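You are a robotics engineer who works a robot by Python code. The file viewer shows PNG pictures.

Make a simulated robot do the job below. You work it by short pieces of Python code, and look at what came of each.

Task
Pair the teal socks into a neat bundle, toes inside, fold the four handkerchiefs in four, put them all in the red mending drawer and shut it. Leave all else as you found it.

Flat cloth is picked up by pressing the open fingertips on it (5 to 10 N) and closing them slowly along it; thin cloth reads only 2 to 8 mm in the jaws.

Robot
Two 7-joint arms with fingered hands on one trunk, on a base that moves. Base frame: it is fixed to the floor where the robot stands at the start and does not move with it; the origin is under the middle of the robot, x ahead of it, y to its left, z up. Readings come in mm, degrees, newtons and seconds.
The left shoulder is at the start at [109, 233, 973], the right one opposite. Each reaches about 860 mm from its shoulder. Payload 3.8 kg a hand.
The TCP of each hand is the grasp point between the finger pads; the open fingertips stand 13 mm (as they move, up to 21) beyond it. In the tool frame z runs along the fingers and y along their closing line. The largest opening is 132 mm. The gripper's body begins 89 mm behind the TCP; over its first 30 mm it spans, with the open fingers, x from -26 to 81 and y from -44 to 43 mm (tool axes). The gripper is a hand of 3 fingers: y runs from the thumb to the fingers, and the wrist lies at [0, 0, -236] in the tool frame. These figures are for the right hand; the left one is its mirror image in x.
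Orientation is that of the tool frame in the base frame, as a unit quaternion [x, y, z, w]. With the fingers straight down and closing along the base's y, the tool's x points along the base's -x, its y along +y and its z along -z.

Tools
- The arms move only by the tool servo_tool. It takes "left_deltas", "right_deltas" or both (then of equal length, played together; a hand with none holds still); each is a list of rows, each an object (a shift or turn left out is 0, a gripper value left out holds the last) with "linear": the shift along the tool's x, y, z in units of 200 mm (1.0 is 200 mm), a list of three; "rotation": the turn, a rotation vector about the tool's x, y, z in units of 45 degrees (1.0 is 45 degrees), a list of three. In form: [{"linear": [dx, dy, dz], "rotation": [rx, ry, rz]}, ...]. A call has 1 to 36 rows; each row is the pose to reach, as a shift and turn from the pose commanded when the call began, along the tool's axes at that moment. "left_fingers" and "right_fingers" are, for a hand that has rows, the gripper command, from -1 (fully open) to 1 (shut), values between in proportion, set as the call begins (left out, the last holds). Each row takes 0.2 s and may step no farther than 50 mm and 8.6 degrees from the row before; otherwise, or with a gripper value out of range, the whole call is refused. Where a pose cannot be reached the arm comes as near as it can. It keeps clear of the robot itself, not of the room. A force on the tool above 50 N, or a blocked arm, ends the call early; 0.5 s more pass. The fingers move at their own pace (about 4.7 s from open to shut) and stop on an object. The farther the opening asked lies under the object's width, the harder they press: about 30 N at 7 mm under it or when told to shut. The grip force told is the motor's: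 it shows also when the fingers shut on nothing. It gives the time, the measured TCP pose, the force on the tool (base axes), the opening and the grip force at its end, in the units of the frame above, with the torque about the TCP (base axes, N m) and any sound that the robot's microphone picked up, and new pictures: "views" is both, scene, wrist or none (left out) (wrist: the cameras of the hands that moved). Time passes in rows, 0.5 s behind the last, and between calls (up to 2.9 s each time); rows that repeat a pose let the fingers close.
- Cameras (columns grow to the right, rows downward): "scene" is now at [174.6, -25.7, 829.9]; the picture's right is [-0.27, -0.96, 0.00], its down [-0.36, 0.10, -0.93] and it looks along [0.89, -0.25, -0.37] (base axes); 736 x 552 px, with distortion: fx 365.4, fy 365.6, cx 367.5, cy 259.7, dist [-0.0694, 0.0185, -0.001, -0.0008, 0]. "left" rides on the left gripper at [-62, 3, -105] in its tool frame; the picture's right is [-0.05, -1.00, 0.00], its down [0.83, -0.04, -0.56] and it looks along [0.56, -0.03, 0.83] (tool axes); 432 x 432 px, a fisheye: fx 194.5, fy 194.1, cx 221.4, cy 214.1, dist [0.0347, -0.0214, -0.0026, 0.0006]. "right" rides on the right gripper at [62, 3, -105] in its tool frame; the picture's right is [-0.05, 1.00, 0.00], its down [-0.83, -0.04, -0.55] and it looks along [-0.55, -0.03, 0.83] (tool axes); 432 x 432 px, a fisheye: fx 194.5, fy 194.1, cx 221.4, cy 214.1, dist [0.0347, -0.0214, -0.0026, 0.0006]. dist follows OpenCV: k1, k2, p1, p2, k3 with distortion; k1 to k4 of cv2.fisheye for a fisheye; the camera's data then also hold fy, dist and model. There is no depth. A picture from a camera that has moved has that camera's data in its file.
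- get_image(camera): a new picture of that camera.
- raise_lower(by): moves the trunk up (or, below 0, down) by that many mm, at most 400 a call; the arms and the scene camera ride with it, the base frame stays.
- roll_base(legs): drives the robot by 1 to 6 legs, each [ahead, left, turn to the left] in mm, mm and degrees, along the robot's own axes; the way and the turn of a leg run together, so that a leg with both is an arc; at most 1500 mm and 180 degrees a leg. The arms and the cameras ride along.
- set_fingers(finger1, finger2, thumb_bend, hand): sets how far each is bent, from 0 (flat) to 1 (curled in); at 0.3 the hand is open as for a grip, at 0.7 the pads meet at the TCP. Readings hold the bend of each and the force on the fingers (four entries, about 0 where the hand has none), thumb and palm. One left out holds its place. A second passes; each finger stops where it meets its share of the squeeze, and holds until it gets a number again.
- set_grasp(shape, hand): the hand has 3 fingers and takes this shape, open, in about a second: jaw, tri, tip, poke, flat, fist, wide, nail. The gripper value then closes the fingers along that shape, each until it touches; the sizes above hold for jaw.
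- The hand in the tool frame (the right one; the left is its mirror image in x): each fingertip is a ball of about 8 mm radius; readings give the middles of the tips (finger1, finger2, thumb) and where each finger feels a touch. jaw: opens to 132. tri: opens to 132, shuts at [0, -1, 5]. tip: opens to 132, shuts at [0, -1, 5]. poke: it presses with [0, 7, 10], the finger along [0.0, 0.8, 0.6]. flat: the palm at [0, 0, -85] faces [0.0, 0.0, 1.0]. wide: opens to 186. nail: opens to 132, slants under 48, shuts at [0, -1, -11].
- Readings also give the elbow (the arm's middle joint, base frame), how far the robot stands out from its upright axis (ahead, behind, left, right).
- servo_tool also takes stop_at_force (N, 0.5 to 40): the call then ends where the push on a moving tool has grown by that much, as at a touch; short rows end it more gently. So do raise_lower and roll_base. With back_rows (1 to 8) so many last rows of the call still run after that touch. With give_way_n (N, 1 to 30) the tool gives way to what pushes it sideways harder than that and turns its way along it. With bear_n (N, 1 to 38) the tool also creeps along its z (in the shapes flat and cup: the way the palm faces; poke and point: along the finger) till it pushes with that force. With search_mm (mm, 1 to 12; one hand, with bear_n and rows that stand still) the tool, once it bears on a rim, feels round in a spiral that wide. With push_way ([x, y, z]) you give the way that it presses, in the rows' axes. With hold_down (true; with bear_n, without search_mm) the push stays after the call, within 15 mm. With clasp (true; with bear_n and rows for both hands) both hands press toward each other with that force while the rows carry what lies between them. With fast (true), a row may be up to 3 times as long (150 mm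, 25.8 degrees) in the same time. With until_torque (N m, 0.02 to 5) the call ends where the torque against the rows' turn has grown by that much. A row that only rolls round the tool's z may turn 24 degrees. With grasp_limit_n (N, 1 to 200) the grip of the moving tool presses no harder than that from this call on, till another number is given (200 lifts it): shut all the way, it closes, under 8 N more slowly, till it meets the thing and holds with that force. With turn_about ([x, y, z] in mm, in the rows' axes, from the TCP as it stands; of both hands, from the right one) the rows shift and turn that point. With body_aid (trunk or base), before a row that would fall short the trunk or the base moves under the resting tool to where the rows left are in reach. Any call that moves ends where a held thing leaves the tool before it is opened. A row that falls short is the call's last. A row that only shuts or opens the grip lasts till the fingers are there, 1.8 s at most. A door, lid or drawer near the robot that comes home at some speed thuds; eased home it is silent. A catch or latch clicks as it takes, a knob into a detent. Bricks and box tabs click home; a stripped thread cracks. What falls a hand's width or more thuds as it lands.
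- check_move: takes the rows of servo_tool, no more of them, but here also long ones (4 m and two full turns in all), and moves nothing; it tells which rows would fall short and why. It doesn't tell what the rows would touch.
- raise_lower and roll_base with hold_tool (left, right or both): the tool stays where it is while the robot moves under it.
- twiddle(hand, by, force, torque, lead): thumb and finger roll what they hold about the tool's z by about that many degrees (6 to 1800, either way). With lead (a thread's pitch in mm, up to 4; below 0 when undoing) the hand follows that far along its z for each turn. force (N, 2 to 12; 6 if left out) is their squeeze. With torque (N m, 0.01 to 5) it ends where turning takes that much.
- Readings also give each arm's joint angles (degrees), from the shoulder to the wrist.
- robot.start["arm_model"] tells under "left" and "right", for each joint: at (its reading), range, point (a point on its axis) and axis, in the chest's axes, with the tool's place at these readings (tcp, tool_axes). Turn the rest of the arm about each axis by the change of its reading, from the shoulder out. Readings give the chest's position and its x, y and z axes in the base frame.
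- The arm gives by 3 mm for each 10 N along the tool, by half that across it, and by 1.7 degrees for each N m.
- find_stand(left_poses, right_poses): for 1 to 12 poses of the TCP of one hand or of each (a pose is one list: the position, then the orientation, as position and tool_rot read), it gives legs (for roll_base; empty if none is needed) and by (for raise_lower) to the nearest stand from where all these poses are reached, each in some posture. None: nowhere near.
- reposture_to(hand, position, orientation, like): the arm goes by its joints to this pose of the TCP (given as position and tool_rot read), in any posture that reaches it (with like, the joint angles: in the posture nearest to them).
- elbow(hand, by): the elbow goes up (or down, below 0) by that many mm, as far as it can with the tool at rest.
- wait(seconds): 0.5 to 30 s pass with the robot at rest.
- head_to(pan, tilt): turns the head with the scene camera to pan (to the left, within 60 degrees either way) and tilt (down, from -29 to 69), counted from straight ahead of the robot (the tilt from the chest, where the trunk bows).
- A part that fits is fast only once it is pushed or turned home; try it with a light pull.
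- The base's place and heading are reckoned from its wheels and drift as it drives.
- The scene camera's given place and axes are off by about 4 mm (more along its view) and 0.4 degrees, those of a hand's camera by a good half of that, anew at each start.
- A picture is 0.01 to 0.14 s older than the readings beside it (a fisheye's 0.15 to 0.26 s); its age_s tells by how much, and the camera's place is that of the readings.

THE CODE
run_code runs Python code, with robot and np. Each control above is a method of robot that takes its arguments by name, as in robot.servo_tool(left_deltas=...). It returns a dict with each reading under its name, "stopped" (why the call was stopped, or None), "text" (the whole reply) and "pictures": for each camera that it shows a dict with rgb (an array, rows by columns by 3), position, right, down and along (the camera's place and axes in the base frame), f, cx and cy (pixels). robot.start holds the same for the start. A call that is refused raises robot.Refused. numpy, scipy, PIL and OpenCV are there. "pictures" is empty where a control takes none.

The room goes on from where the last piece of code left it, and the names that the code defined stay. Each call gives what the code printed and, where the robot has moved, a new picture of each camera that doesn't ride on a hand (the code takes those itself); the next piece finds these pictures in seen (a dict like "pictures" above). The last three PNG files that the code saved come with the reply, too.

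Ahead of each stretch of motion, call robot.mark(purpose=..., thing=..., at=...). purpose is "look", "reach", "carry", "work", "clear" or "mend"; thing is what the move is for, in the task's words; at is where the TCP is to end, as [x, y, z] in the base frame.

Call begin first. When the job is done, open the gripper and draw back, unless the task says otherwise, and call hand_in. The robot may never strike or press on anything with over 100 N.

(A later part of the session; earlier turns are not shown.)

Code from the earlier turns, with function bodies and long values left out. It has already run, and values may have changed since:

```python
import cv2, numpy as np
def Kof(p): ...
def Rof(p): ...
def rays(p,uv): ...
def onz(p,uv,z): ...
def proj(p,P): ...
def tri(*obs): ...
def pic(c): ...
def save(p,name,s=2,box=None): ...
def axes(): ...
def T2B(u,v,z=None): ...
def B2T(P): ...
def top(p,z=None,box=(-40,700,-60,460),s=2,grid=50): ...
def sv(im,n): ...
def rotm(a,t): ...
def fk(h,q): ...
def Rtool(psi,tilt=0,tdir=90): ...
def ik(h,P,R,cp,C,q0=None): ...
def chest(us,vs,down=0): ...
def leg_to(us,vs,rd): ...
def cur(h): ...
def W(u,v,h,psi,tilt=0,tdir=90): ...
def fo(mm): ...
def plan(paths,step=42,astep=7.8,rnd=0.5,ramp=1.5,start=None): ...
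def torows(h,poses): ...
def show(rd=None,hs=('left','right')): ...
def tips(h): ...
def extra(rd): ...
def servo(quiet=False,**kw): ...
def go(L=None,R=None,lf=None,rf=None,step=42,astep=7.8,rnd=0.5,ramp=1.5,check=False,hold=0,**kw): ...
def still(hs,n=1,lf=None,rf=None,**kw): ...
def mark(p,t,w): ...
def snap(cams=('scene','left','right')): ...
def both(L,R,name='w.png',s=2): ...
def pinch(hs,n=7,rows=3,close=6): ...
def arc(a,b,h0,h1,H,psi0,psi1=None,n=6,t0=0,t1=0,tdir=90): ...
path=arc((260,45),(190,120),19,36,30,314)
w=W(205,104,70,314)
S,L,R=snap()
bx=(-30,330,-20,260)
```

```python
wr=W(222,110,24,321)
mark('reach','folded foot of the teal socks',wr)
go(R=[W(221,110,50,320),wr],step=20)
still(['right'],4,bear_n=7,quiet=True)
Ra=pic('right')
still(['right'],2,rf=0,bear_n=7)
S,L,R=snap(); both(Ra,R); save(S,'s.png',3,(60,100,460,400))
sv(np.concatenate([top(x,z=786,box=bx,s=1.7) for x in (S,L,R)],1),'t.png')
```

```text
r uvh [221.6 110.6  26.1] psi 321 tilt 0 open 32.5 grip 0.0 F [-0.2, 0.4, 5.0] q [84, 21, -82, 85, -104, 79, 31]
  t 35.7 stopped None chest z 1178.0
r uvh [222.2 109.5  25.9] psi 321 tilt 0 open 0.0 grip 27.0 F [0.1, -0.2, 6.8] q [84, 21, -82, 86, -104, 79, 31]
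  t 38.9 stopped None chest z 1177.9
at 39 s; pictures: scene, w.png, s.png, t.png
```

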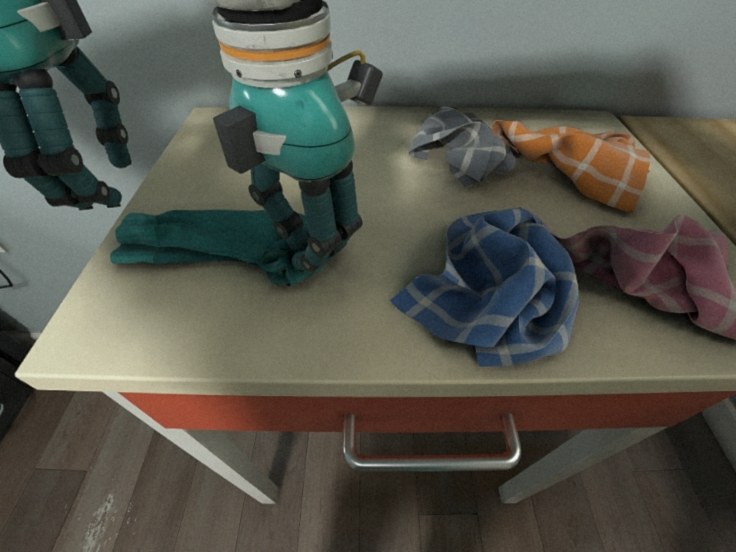

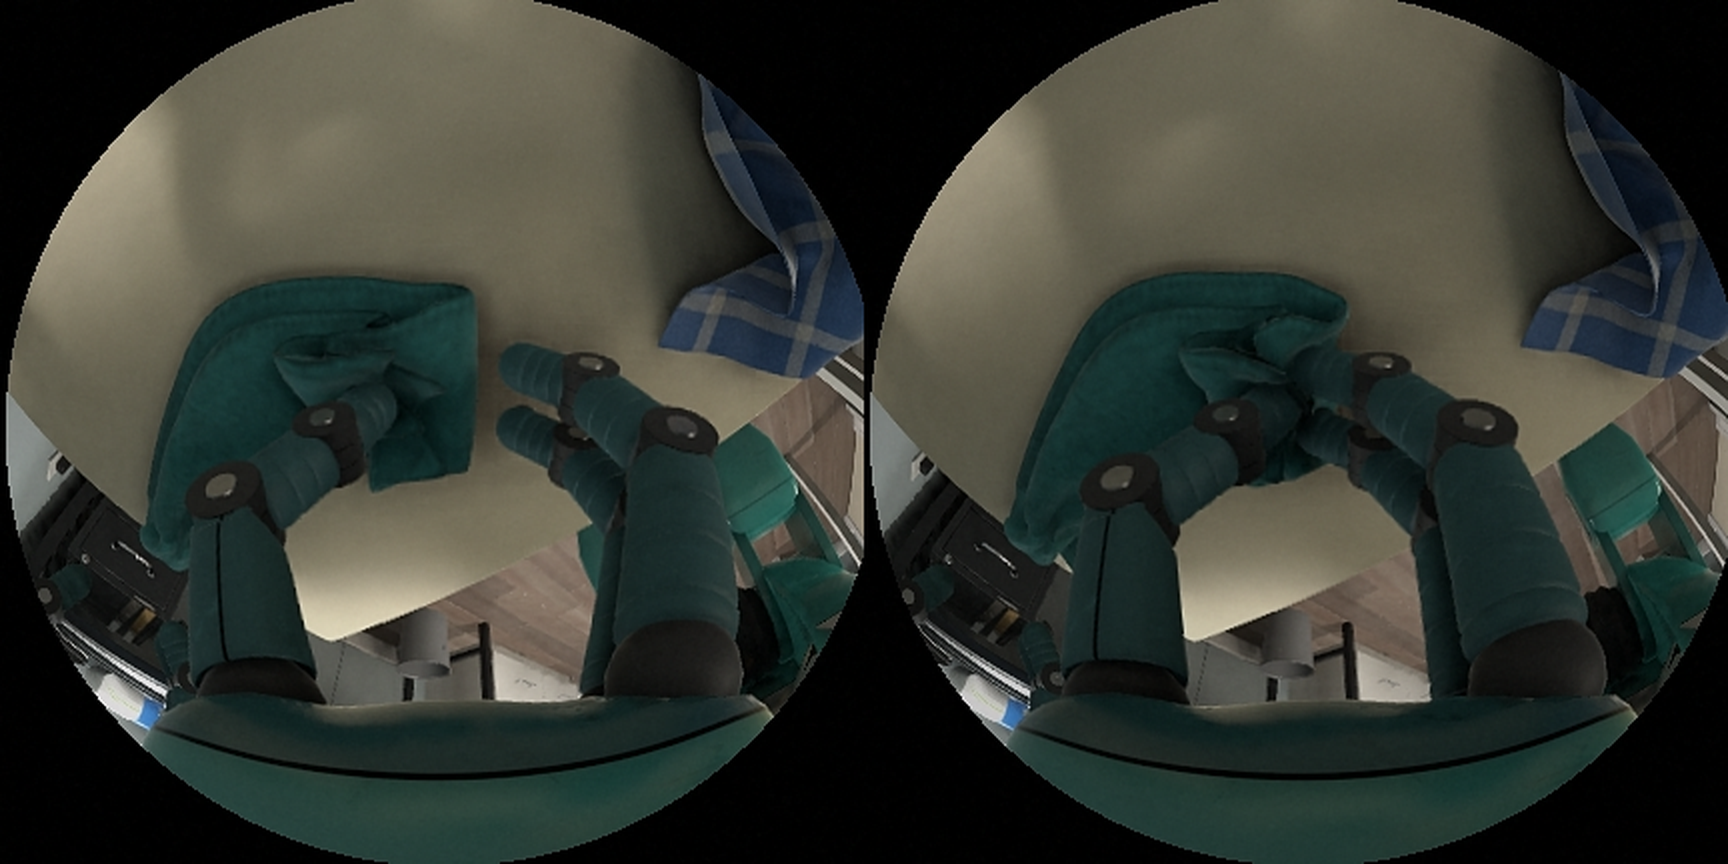

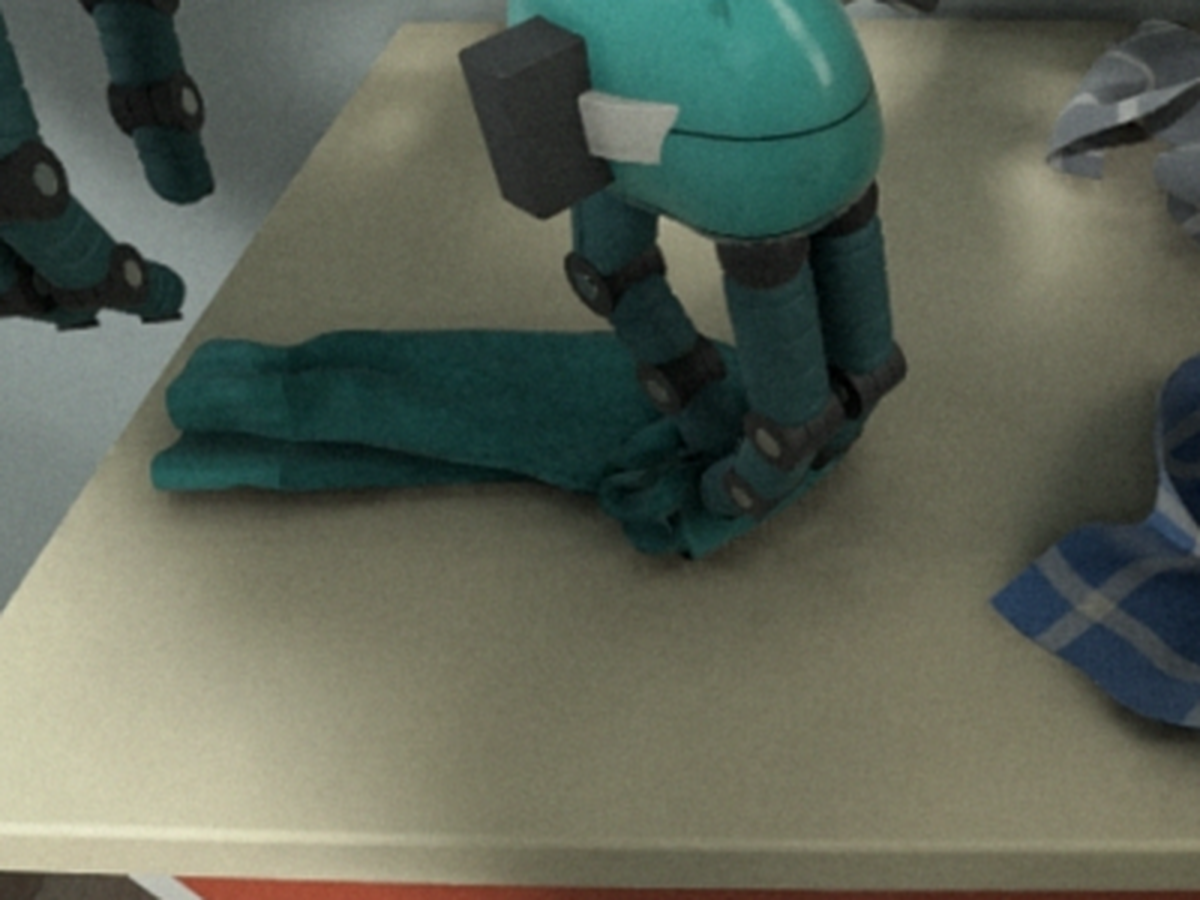

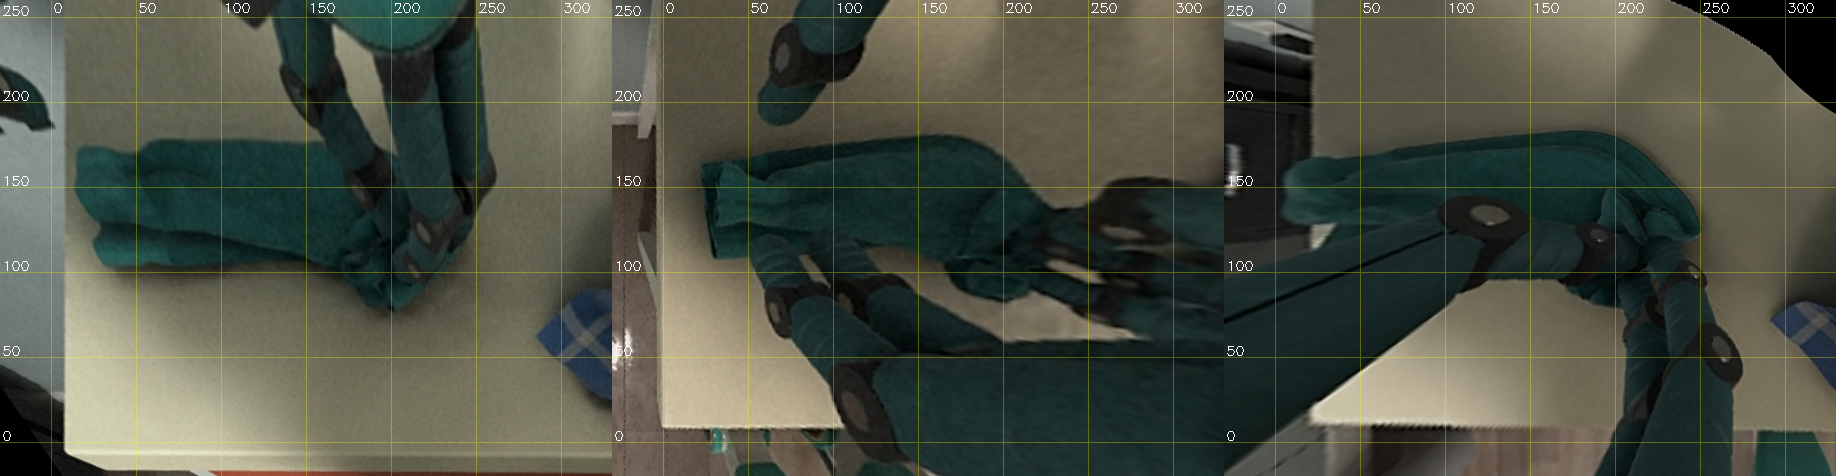

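```python
wr=W(180,130,66,345); wl=W(-25,135,75,235)
mark('work','roll the teal socks from the toes',W(130,142,42,365))
go(R=[W(213,116,48,326),wr],L=[W(10,142,75,258),wl],step=20,lf=30)
S,L,R=snap(); both(L,R); save(S,'s.png',3,(60,100,460,400))
```

```text
l uvh [-24.8 135.2  75.6] psi 235 tilt 0 open 29.0 grip 0.1 F [0.1, 0.0, -0.3] q [73, 73, -76, 107, -95, 74, 16]
r uvh [180.2 130.7  62.9] psi 345 tilt 0 open 0.0 grip 29.8 F [-0.2, 0.1, 0.0] q [90, 15, -80, 75, -98, 81, 4]
  t 41.3 stopped None chest z 1177.9
at 42 s; pictures: scene, w.png, s.png
```

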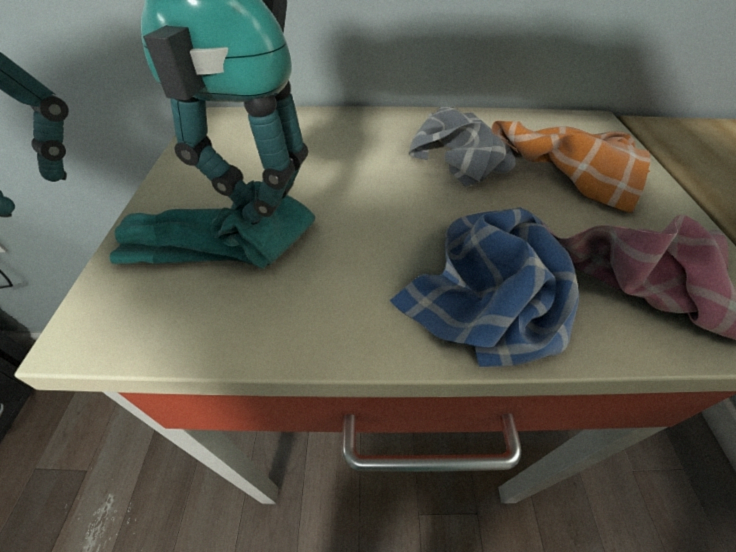

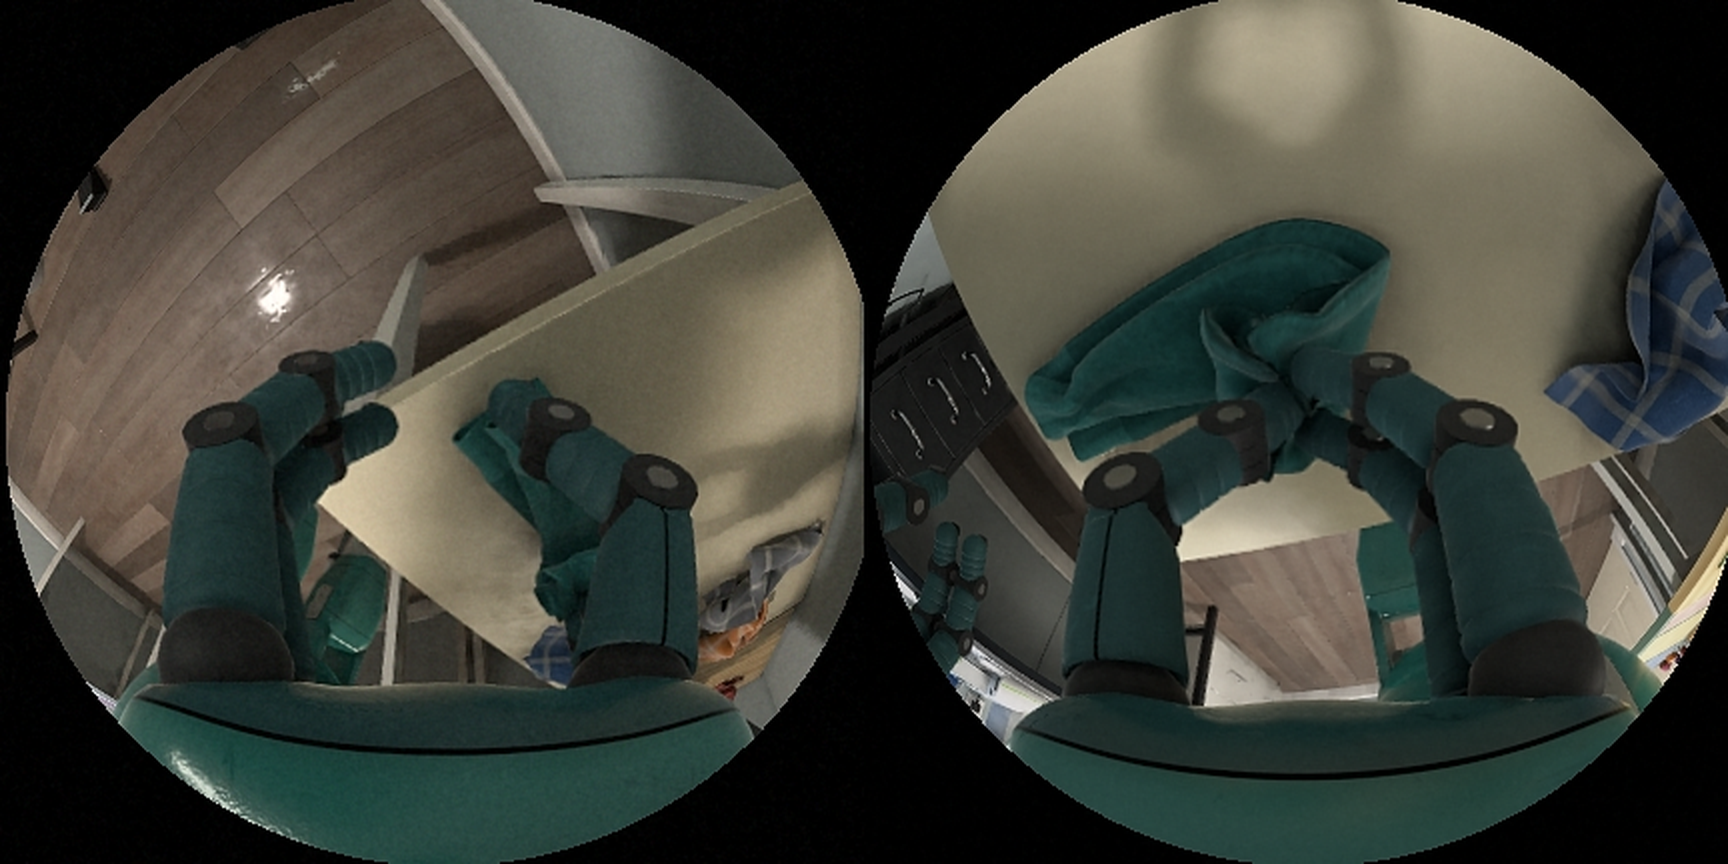

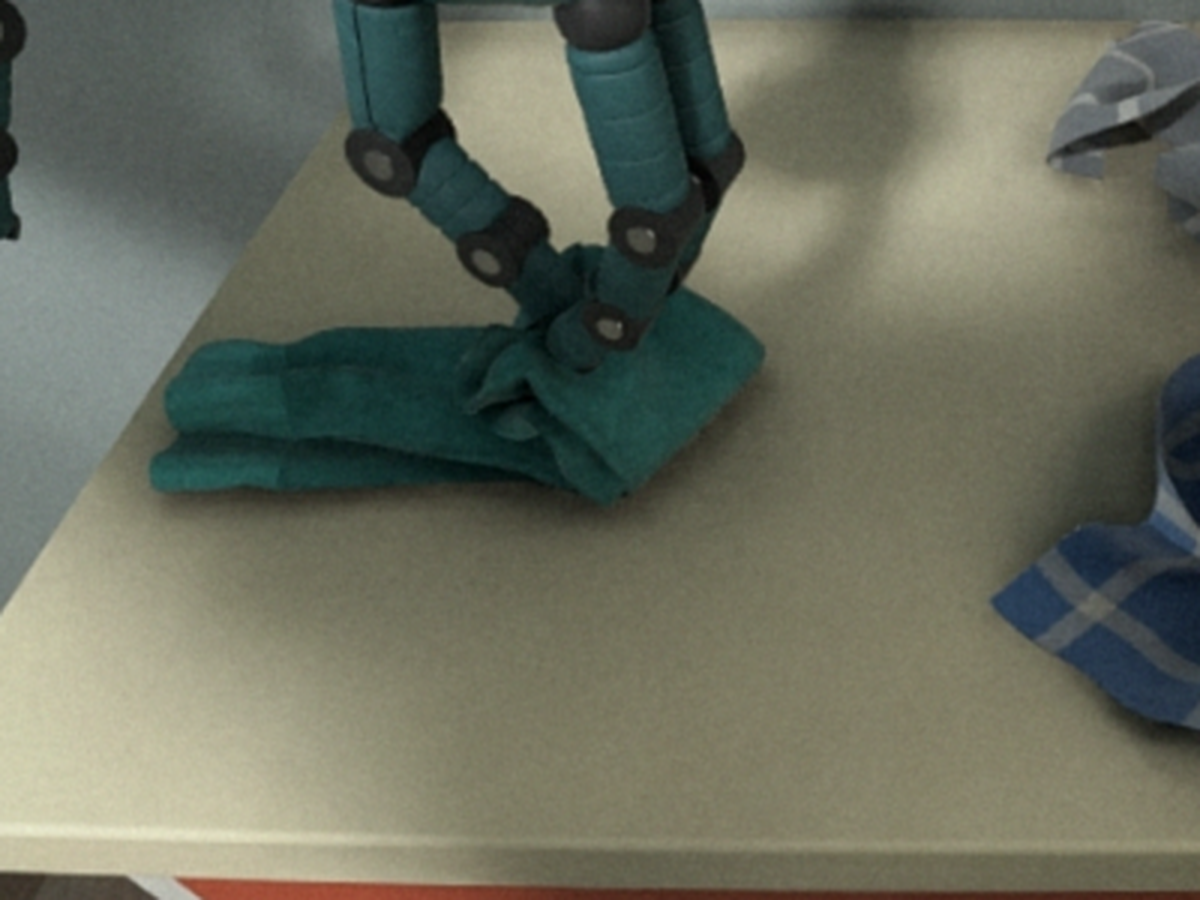

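```python
wr=W(128,141,40,365); wl=W(-35,133,72,190)
go(R=[W(160,138,50,355),wr],L=[W(-35,134,75,212),wl],step=15)
S,L,R=snap(); both(L,R); save(S,'s.png',3,(60,100,460,400))
sv(np.concatenate([top(x,z=790,box=bx,s=1.7) for x in (S,L,R)],1),'t.png')
```

```text
l uvh [-34.9 132.9  71.5] psi 190 tilt 0 open 29.0 grip 0.1 F [0.2, 0.3, 0.4] q [74, 74, -78, 107, -95, 72, -30]
r uvh [128.2 141.4  39.9] psi 5 tilt 0 open 0.0 grip 30.4 F [0.1, -0.1, 0.4] q [91, 3, -82, 58, -98, 78, -21]
  t 43.7 stopped None chest z 1177.0
at 44 s; pictures: scene, w.png, s.png, t.png
```

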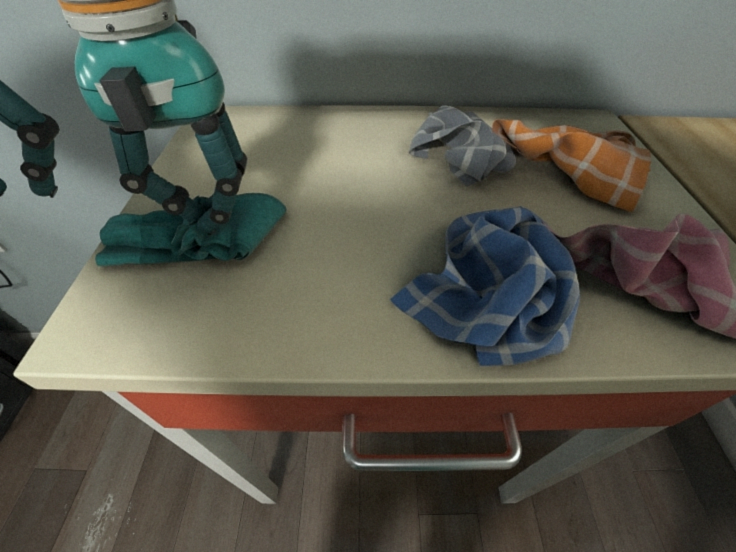

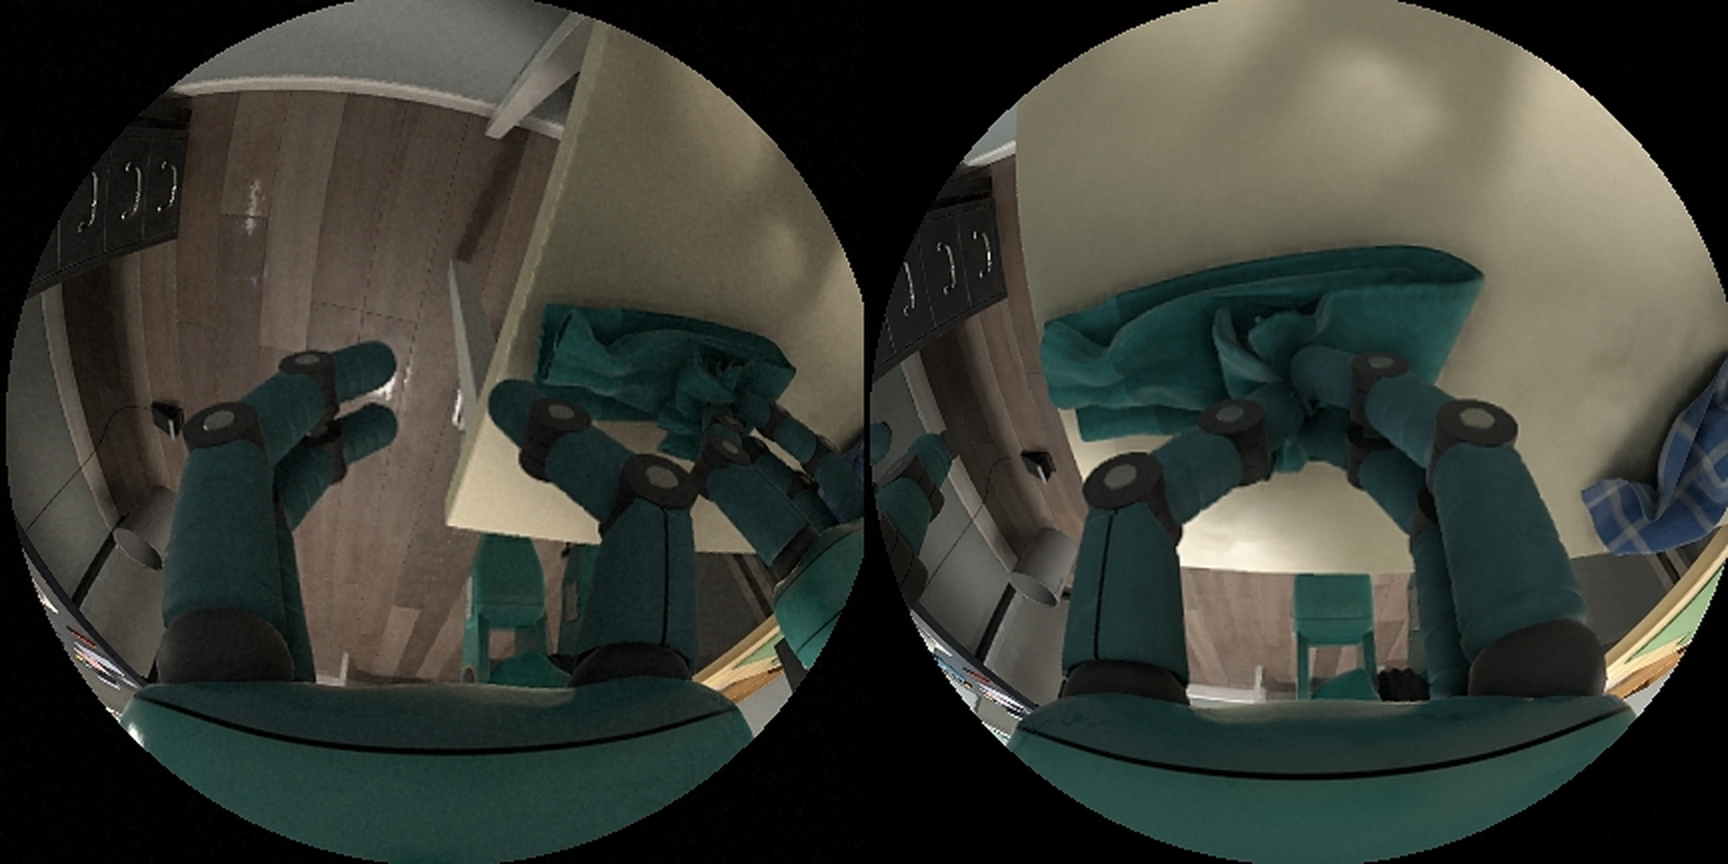

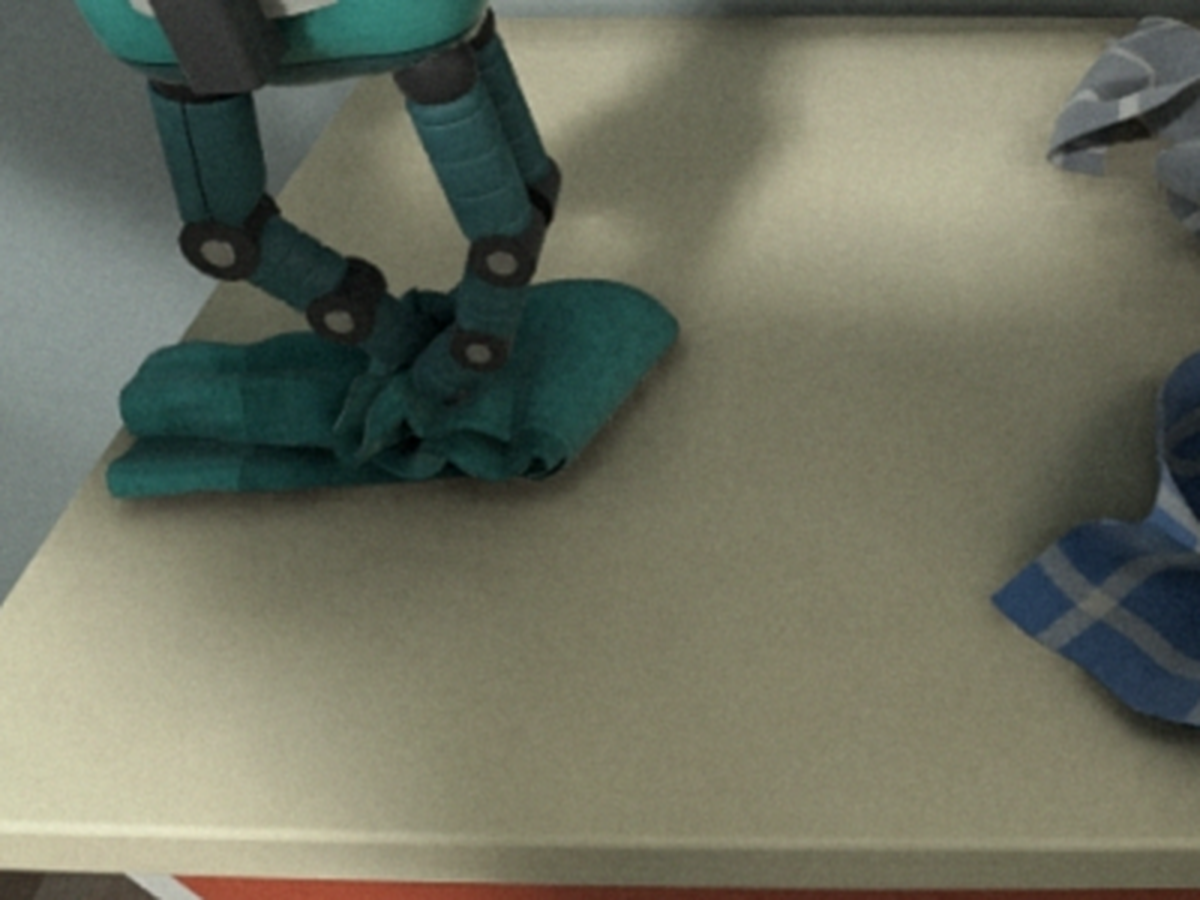

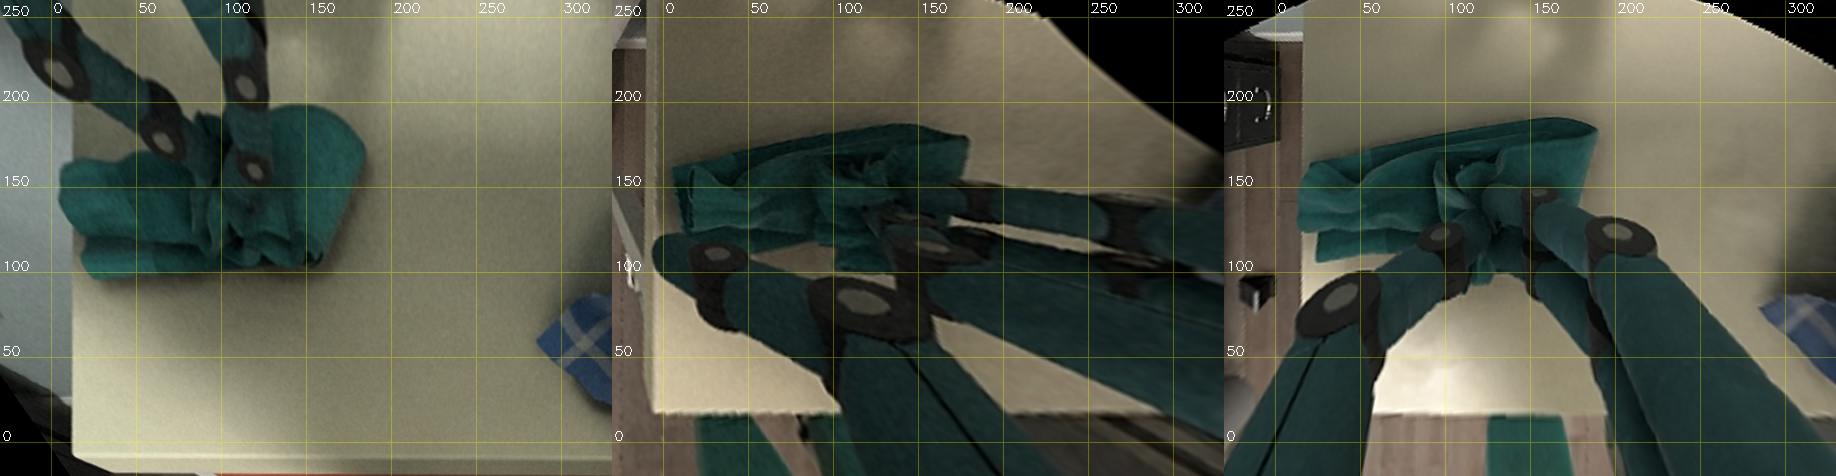

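```python
go(R=[W(135,149,40,368)],quiet=True)
wr=W(300,130,140,330)
mark('clear','teal socks',wr)
go(R=[W(135,149,44,368)],rf=28,hold=3,quiet=True)
go(R=[W(137,149,80,368),W(220,140,120,350),wr],L=[W(-35,133,72,190),W(0,133,68,190),W(22,135,55,190)],step=[25,40,40])
S,L,R=snap(); both(L,R); save(S,'s.png',3,(60,100,460,400))
sv(np.concatenate([top(x,z=786,box=bx,s=1.7) for x in (S,L,R)],1),'t.png')
```

```text
l uvh [ 21.8 135.1  54.6] psi 190 tilt 0 open 29.0 grip 0.1 F [0.1, 0.2, 0.0] q [75, 66, -79, 106, -98, 73, -23]
r uvh [299.7 127.9 139.5] psi 330 tilt 0 open 29.3 grip 0.0 F [-0.2, 0.2, 0.0] q [91, 38, -75, 99, -93, 86, 20]
  t 47.7 stopped None chest z 1177.0
at 48 s; pictures: scene, w.png, s.png, t.png
```

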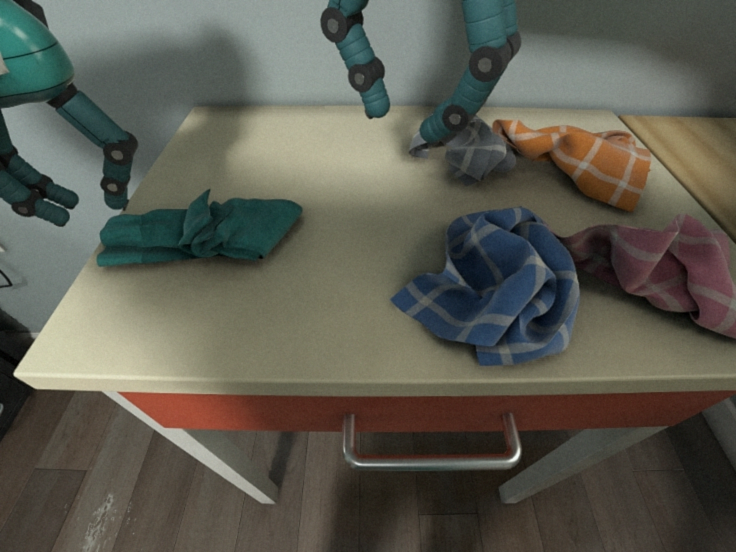

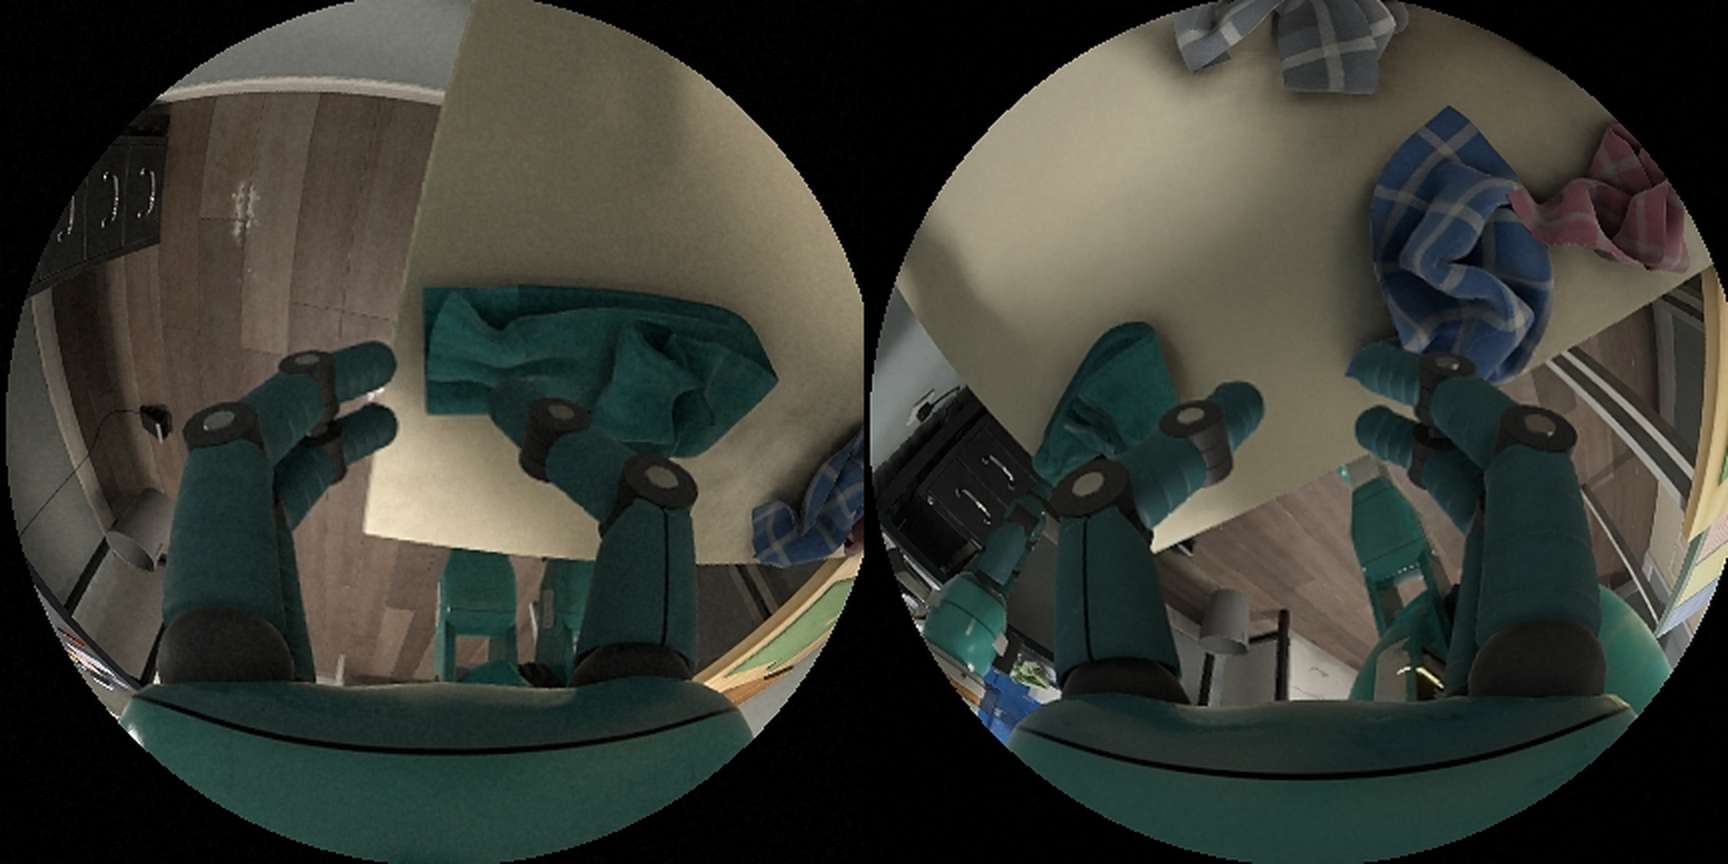

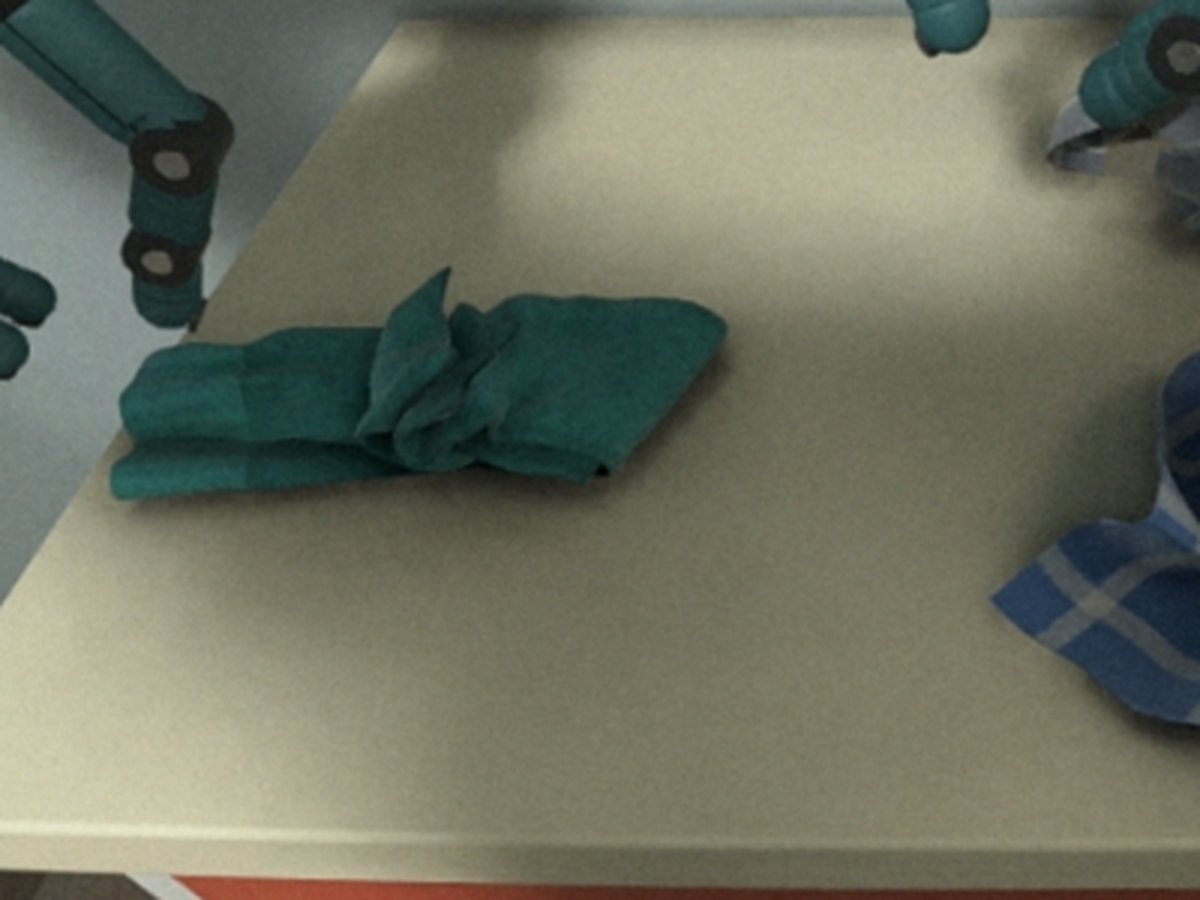

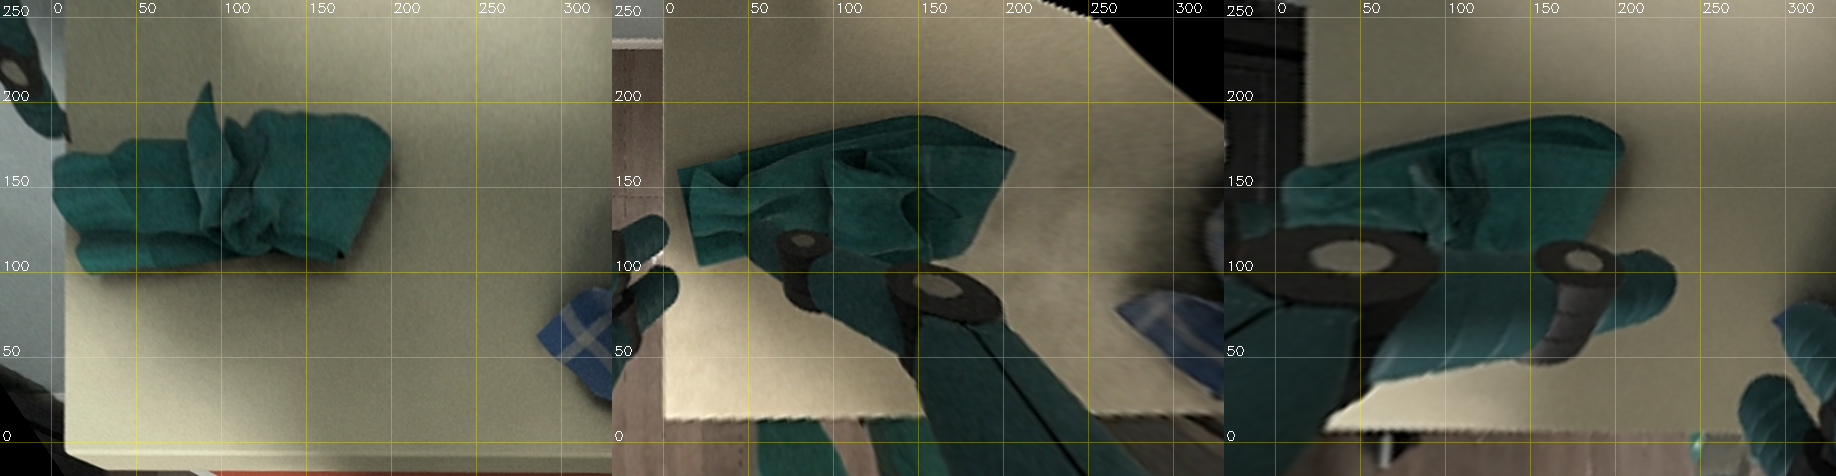

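```python
wl=W(24.5,134,21,193)
mark('reach','cuffs of the teal socks',wl)
go(L=[wl],lf=18,step=15)
still(['left'],4,bear_n=7)
La=pic('left')
still(['left'],2,lf=0,bear_n=7)
Lb=pic('left')
mark('work','wrap the cuffs over the toes',W(145,155,45,193))
go(L=[W(30,135,42,193),W(55,140,68,193,5,193),W(90,147,78,193,12,193)],step=18)
S,L,R=snap(); save(np.concatenate([La['rgb'],Lb['rgb'],L['rgb']],1),'w.png',1.5); save(S,'s.png',3,(60,100,460,400))
```

```text
l uvh [ 24.5 134.3  21.4] psi 193 tilt 0 open 18.3 grip 0.1 F [0.2, 0.5, 0.3] q [72, 63, -80, 104, -101, 71, -19]
  t 48.7 stopped None chest z 1177.0
l uvh [ 25.6 134.7  15.1] psi 193 tilt 0 open 18.6 grip 0.1 F [-0.9, 0.3, 6.9] q [71, 63, -80, 103, -102, 70, -19]
  t 50.1 stopped None chest z 1177.1
l uvh [ 25.3 135.2  15.4] psi 193 tilt 0 open 0.0 grip 30.3 F [1.1, -0.1, 5.4] q [71, 63, -80, 103, -102, 70, -19]
  t 52.1 stopped None chest z 1177.0
l uvh [ 88.8 146.3  74.7] psi 193 tilt 12 open 0.0 grip 30.0 F [-0.1, 0.1, 0.0] q [83, 49, -81, 98, -98, 89, -9]
  t 54.4 stopped None chest z 1177.0
at 55 s; pictures: scene, w.png, s.png
```

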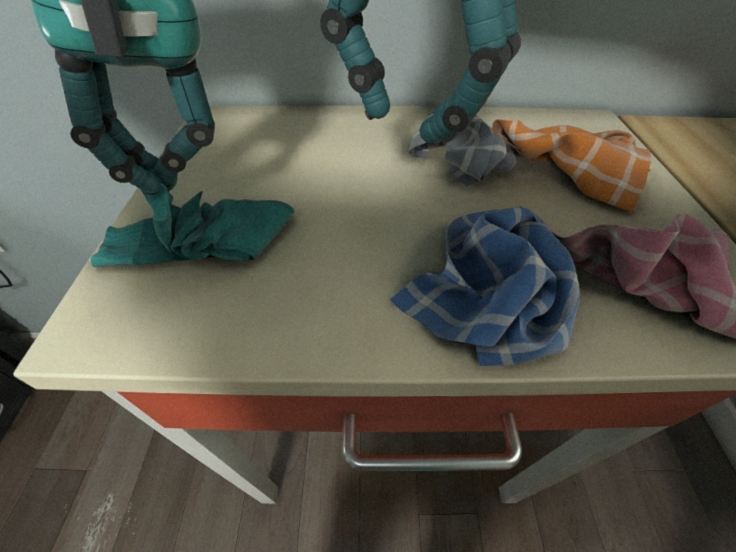

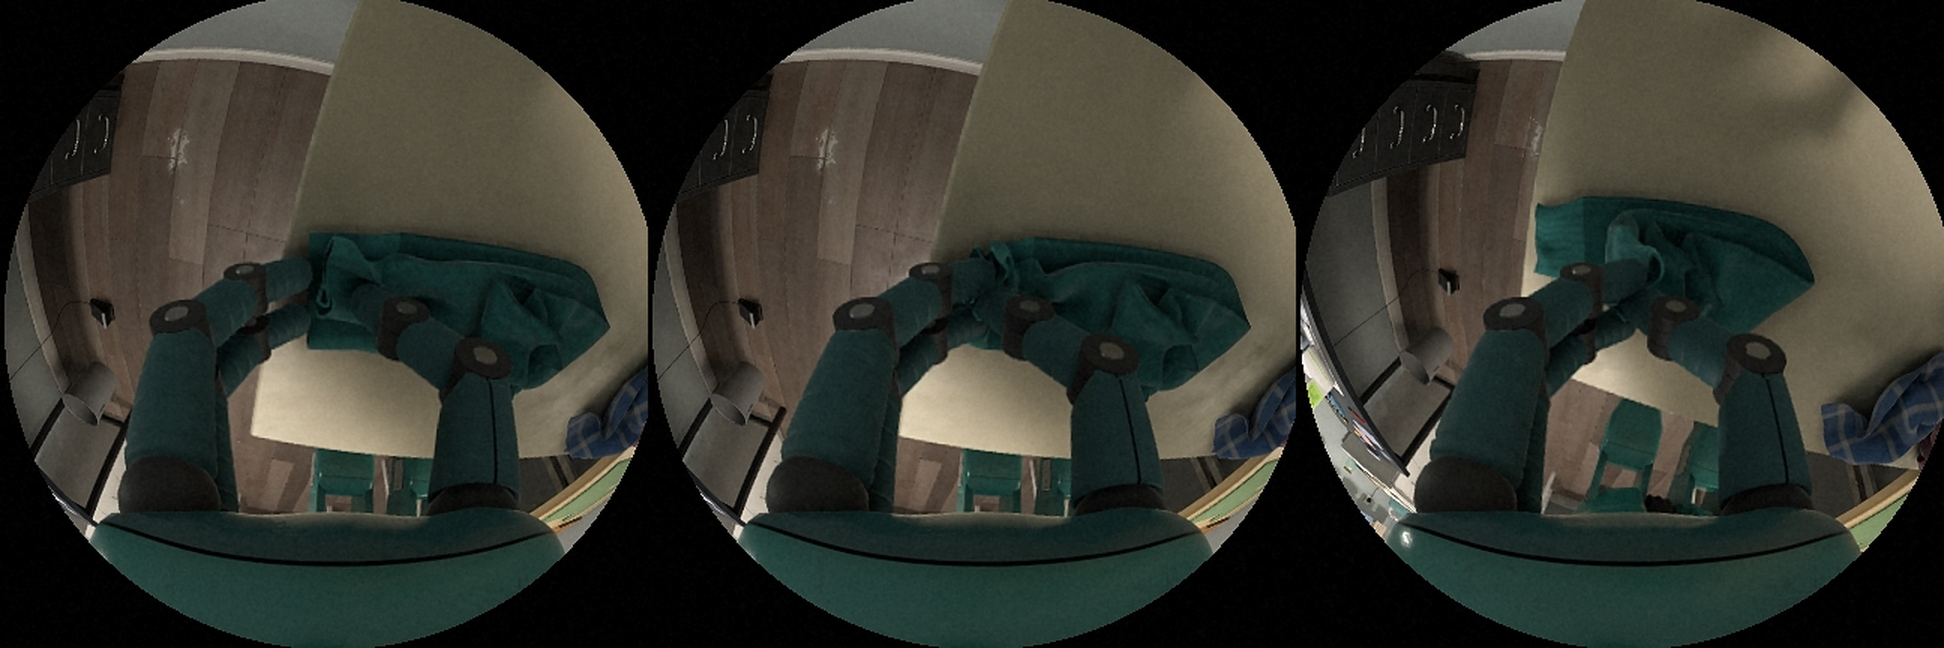

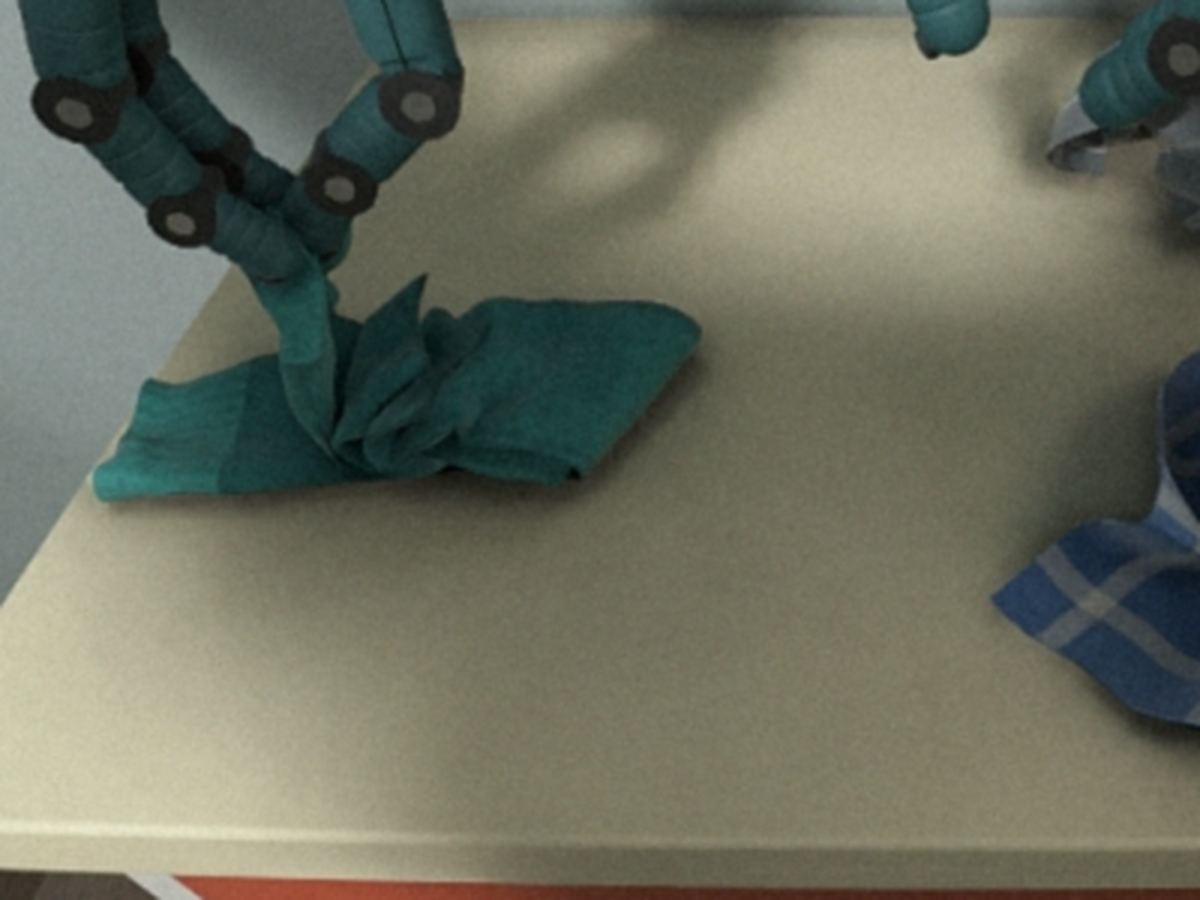

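```python
go(L=[W(118,151,66,193,20,193),W(146,156,47,193,25,193)],step=15)
La=pic('left'); Sa=pic('scene')
mark('clear','upper cuff of the teal socks',W(152,157,50,193))
go(L=[W(152,157,47,193,25,193)],lf=26,hold=3,quiet=True)
mark('mend','lower cuff of the teal socks',W(28,134,50,193))
go(L=[W(158,158,82,193,18,193),W(80,143,88,193,5,193),W(30,134,58,193)],step=30)
S,L,R=snap(); save(np.concatenate([La['rgb'],L['rgb'],R['rgb']],1),'w.png',1.5); save(S,'s.png',3,(60,100,460,400))
sv(np.concatenate([top(x,z=783,box=bx,s=1.7) for x in (S,L,R)],1),'t.png')
```

```text
l uvh [134.3 153.9  56. ] psi 193 tilt 23 open 0.0 grip 30.5 F [-0.3, -0.2, 0.4] q [86, 33, -86, 84, -99, 96, -8]
  t 55.8 stopped None chest z 1177.1
l uvh [ 29.  133.4  58.2] psi 193 tilt 0 open 25.8 grip 0.0 F [0.1, 0.0, -0.4] q [73, 65, -76, 107, -99, 75, -18]
  t 58.6 stopped None chest z 1177.1
at 59 s; pictures: scene, w.png, s.png, t.png
```

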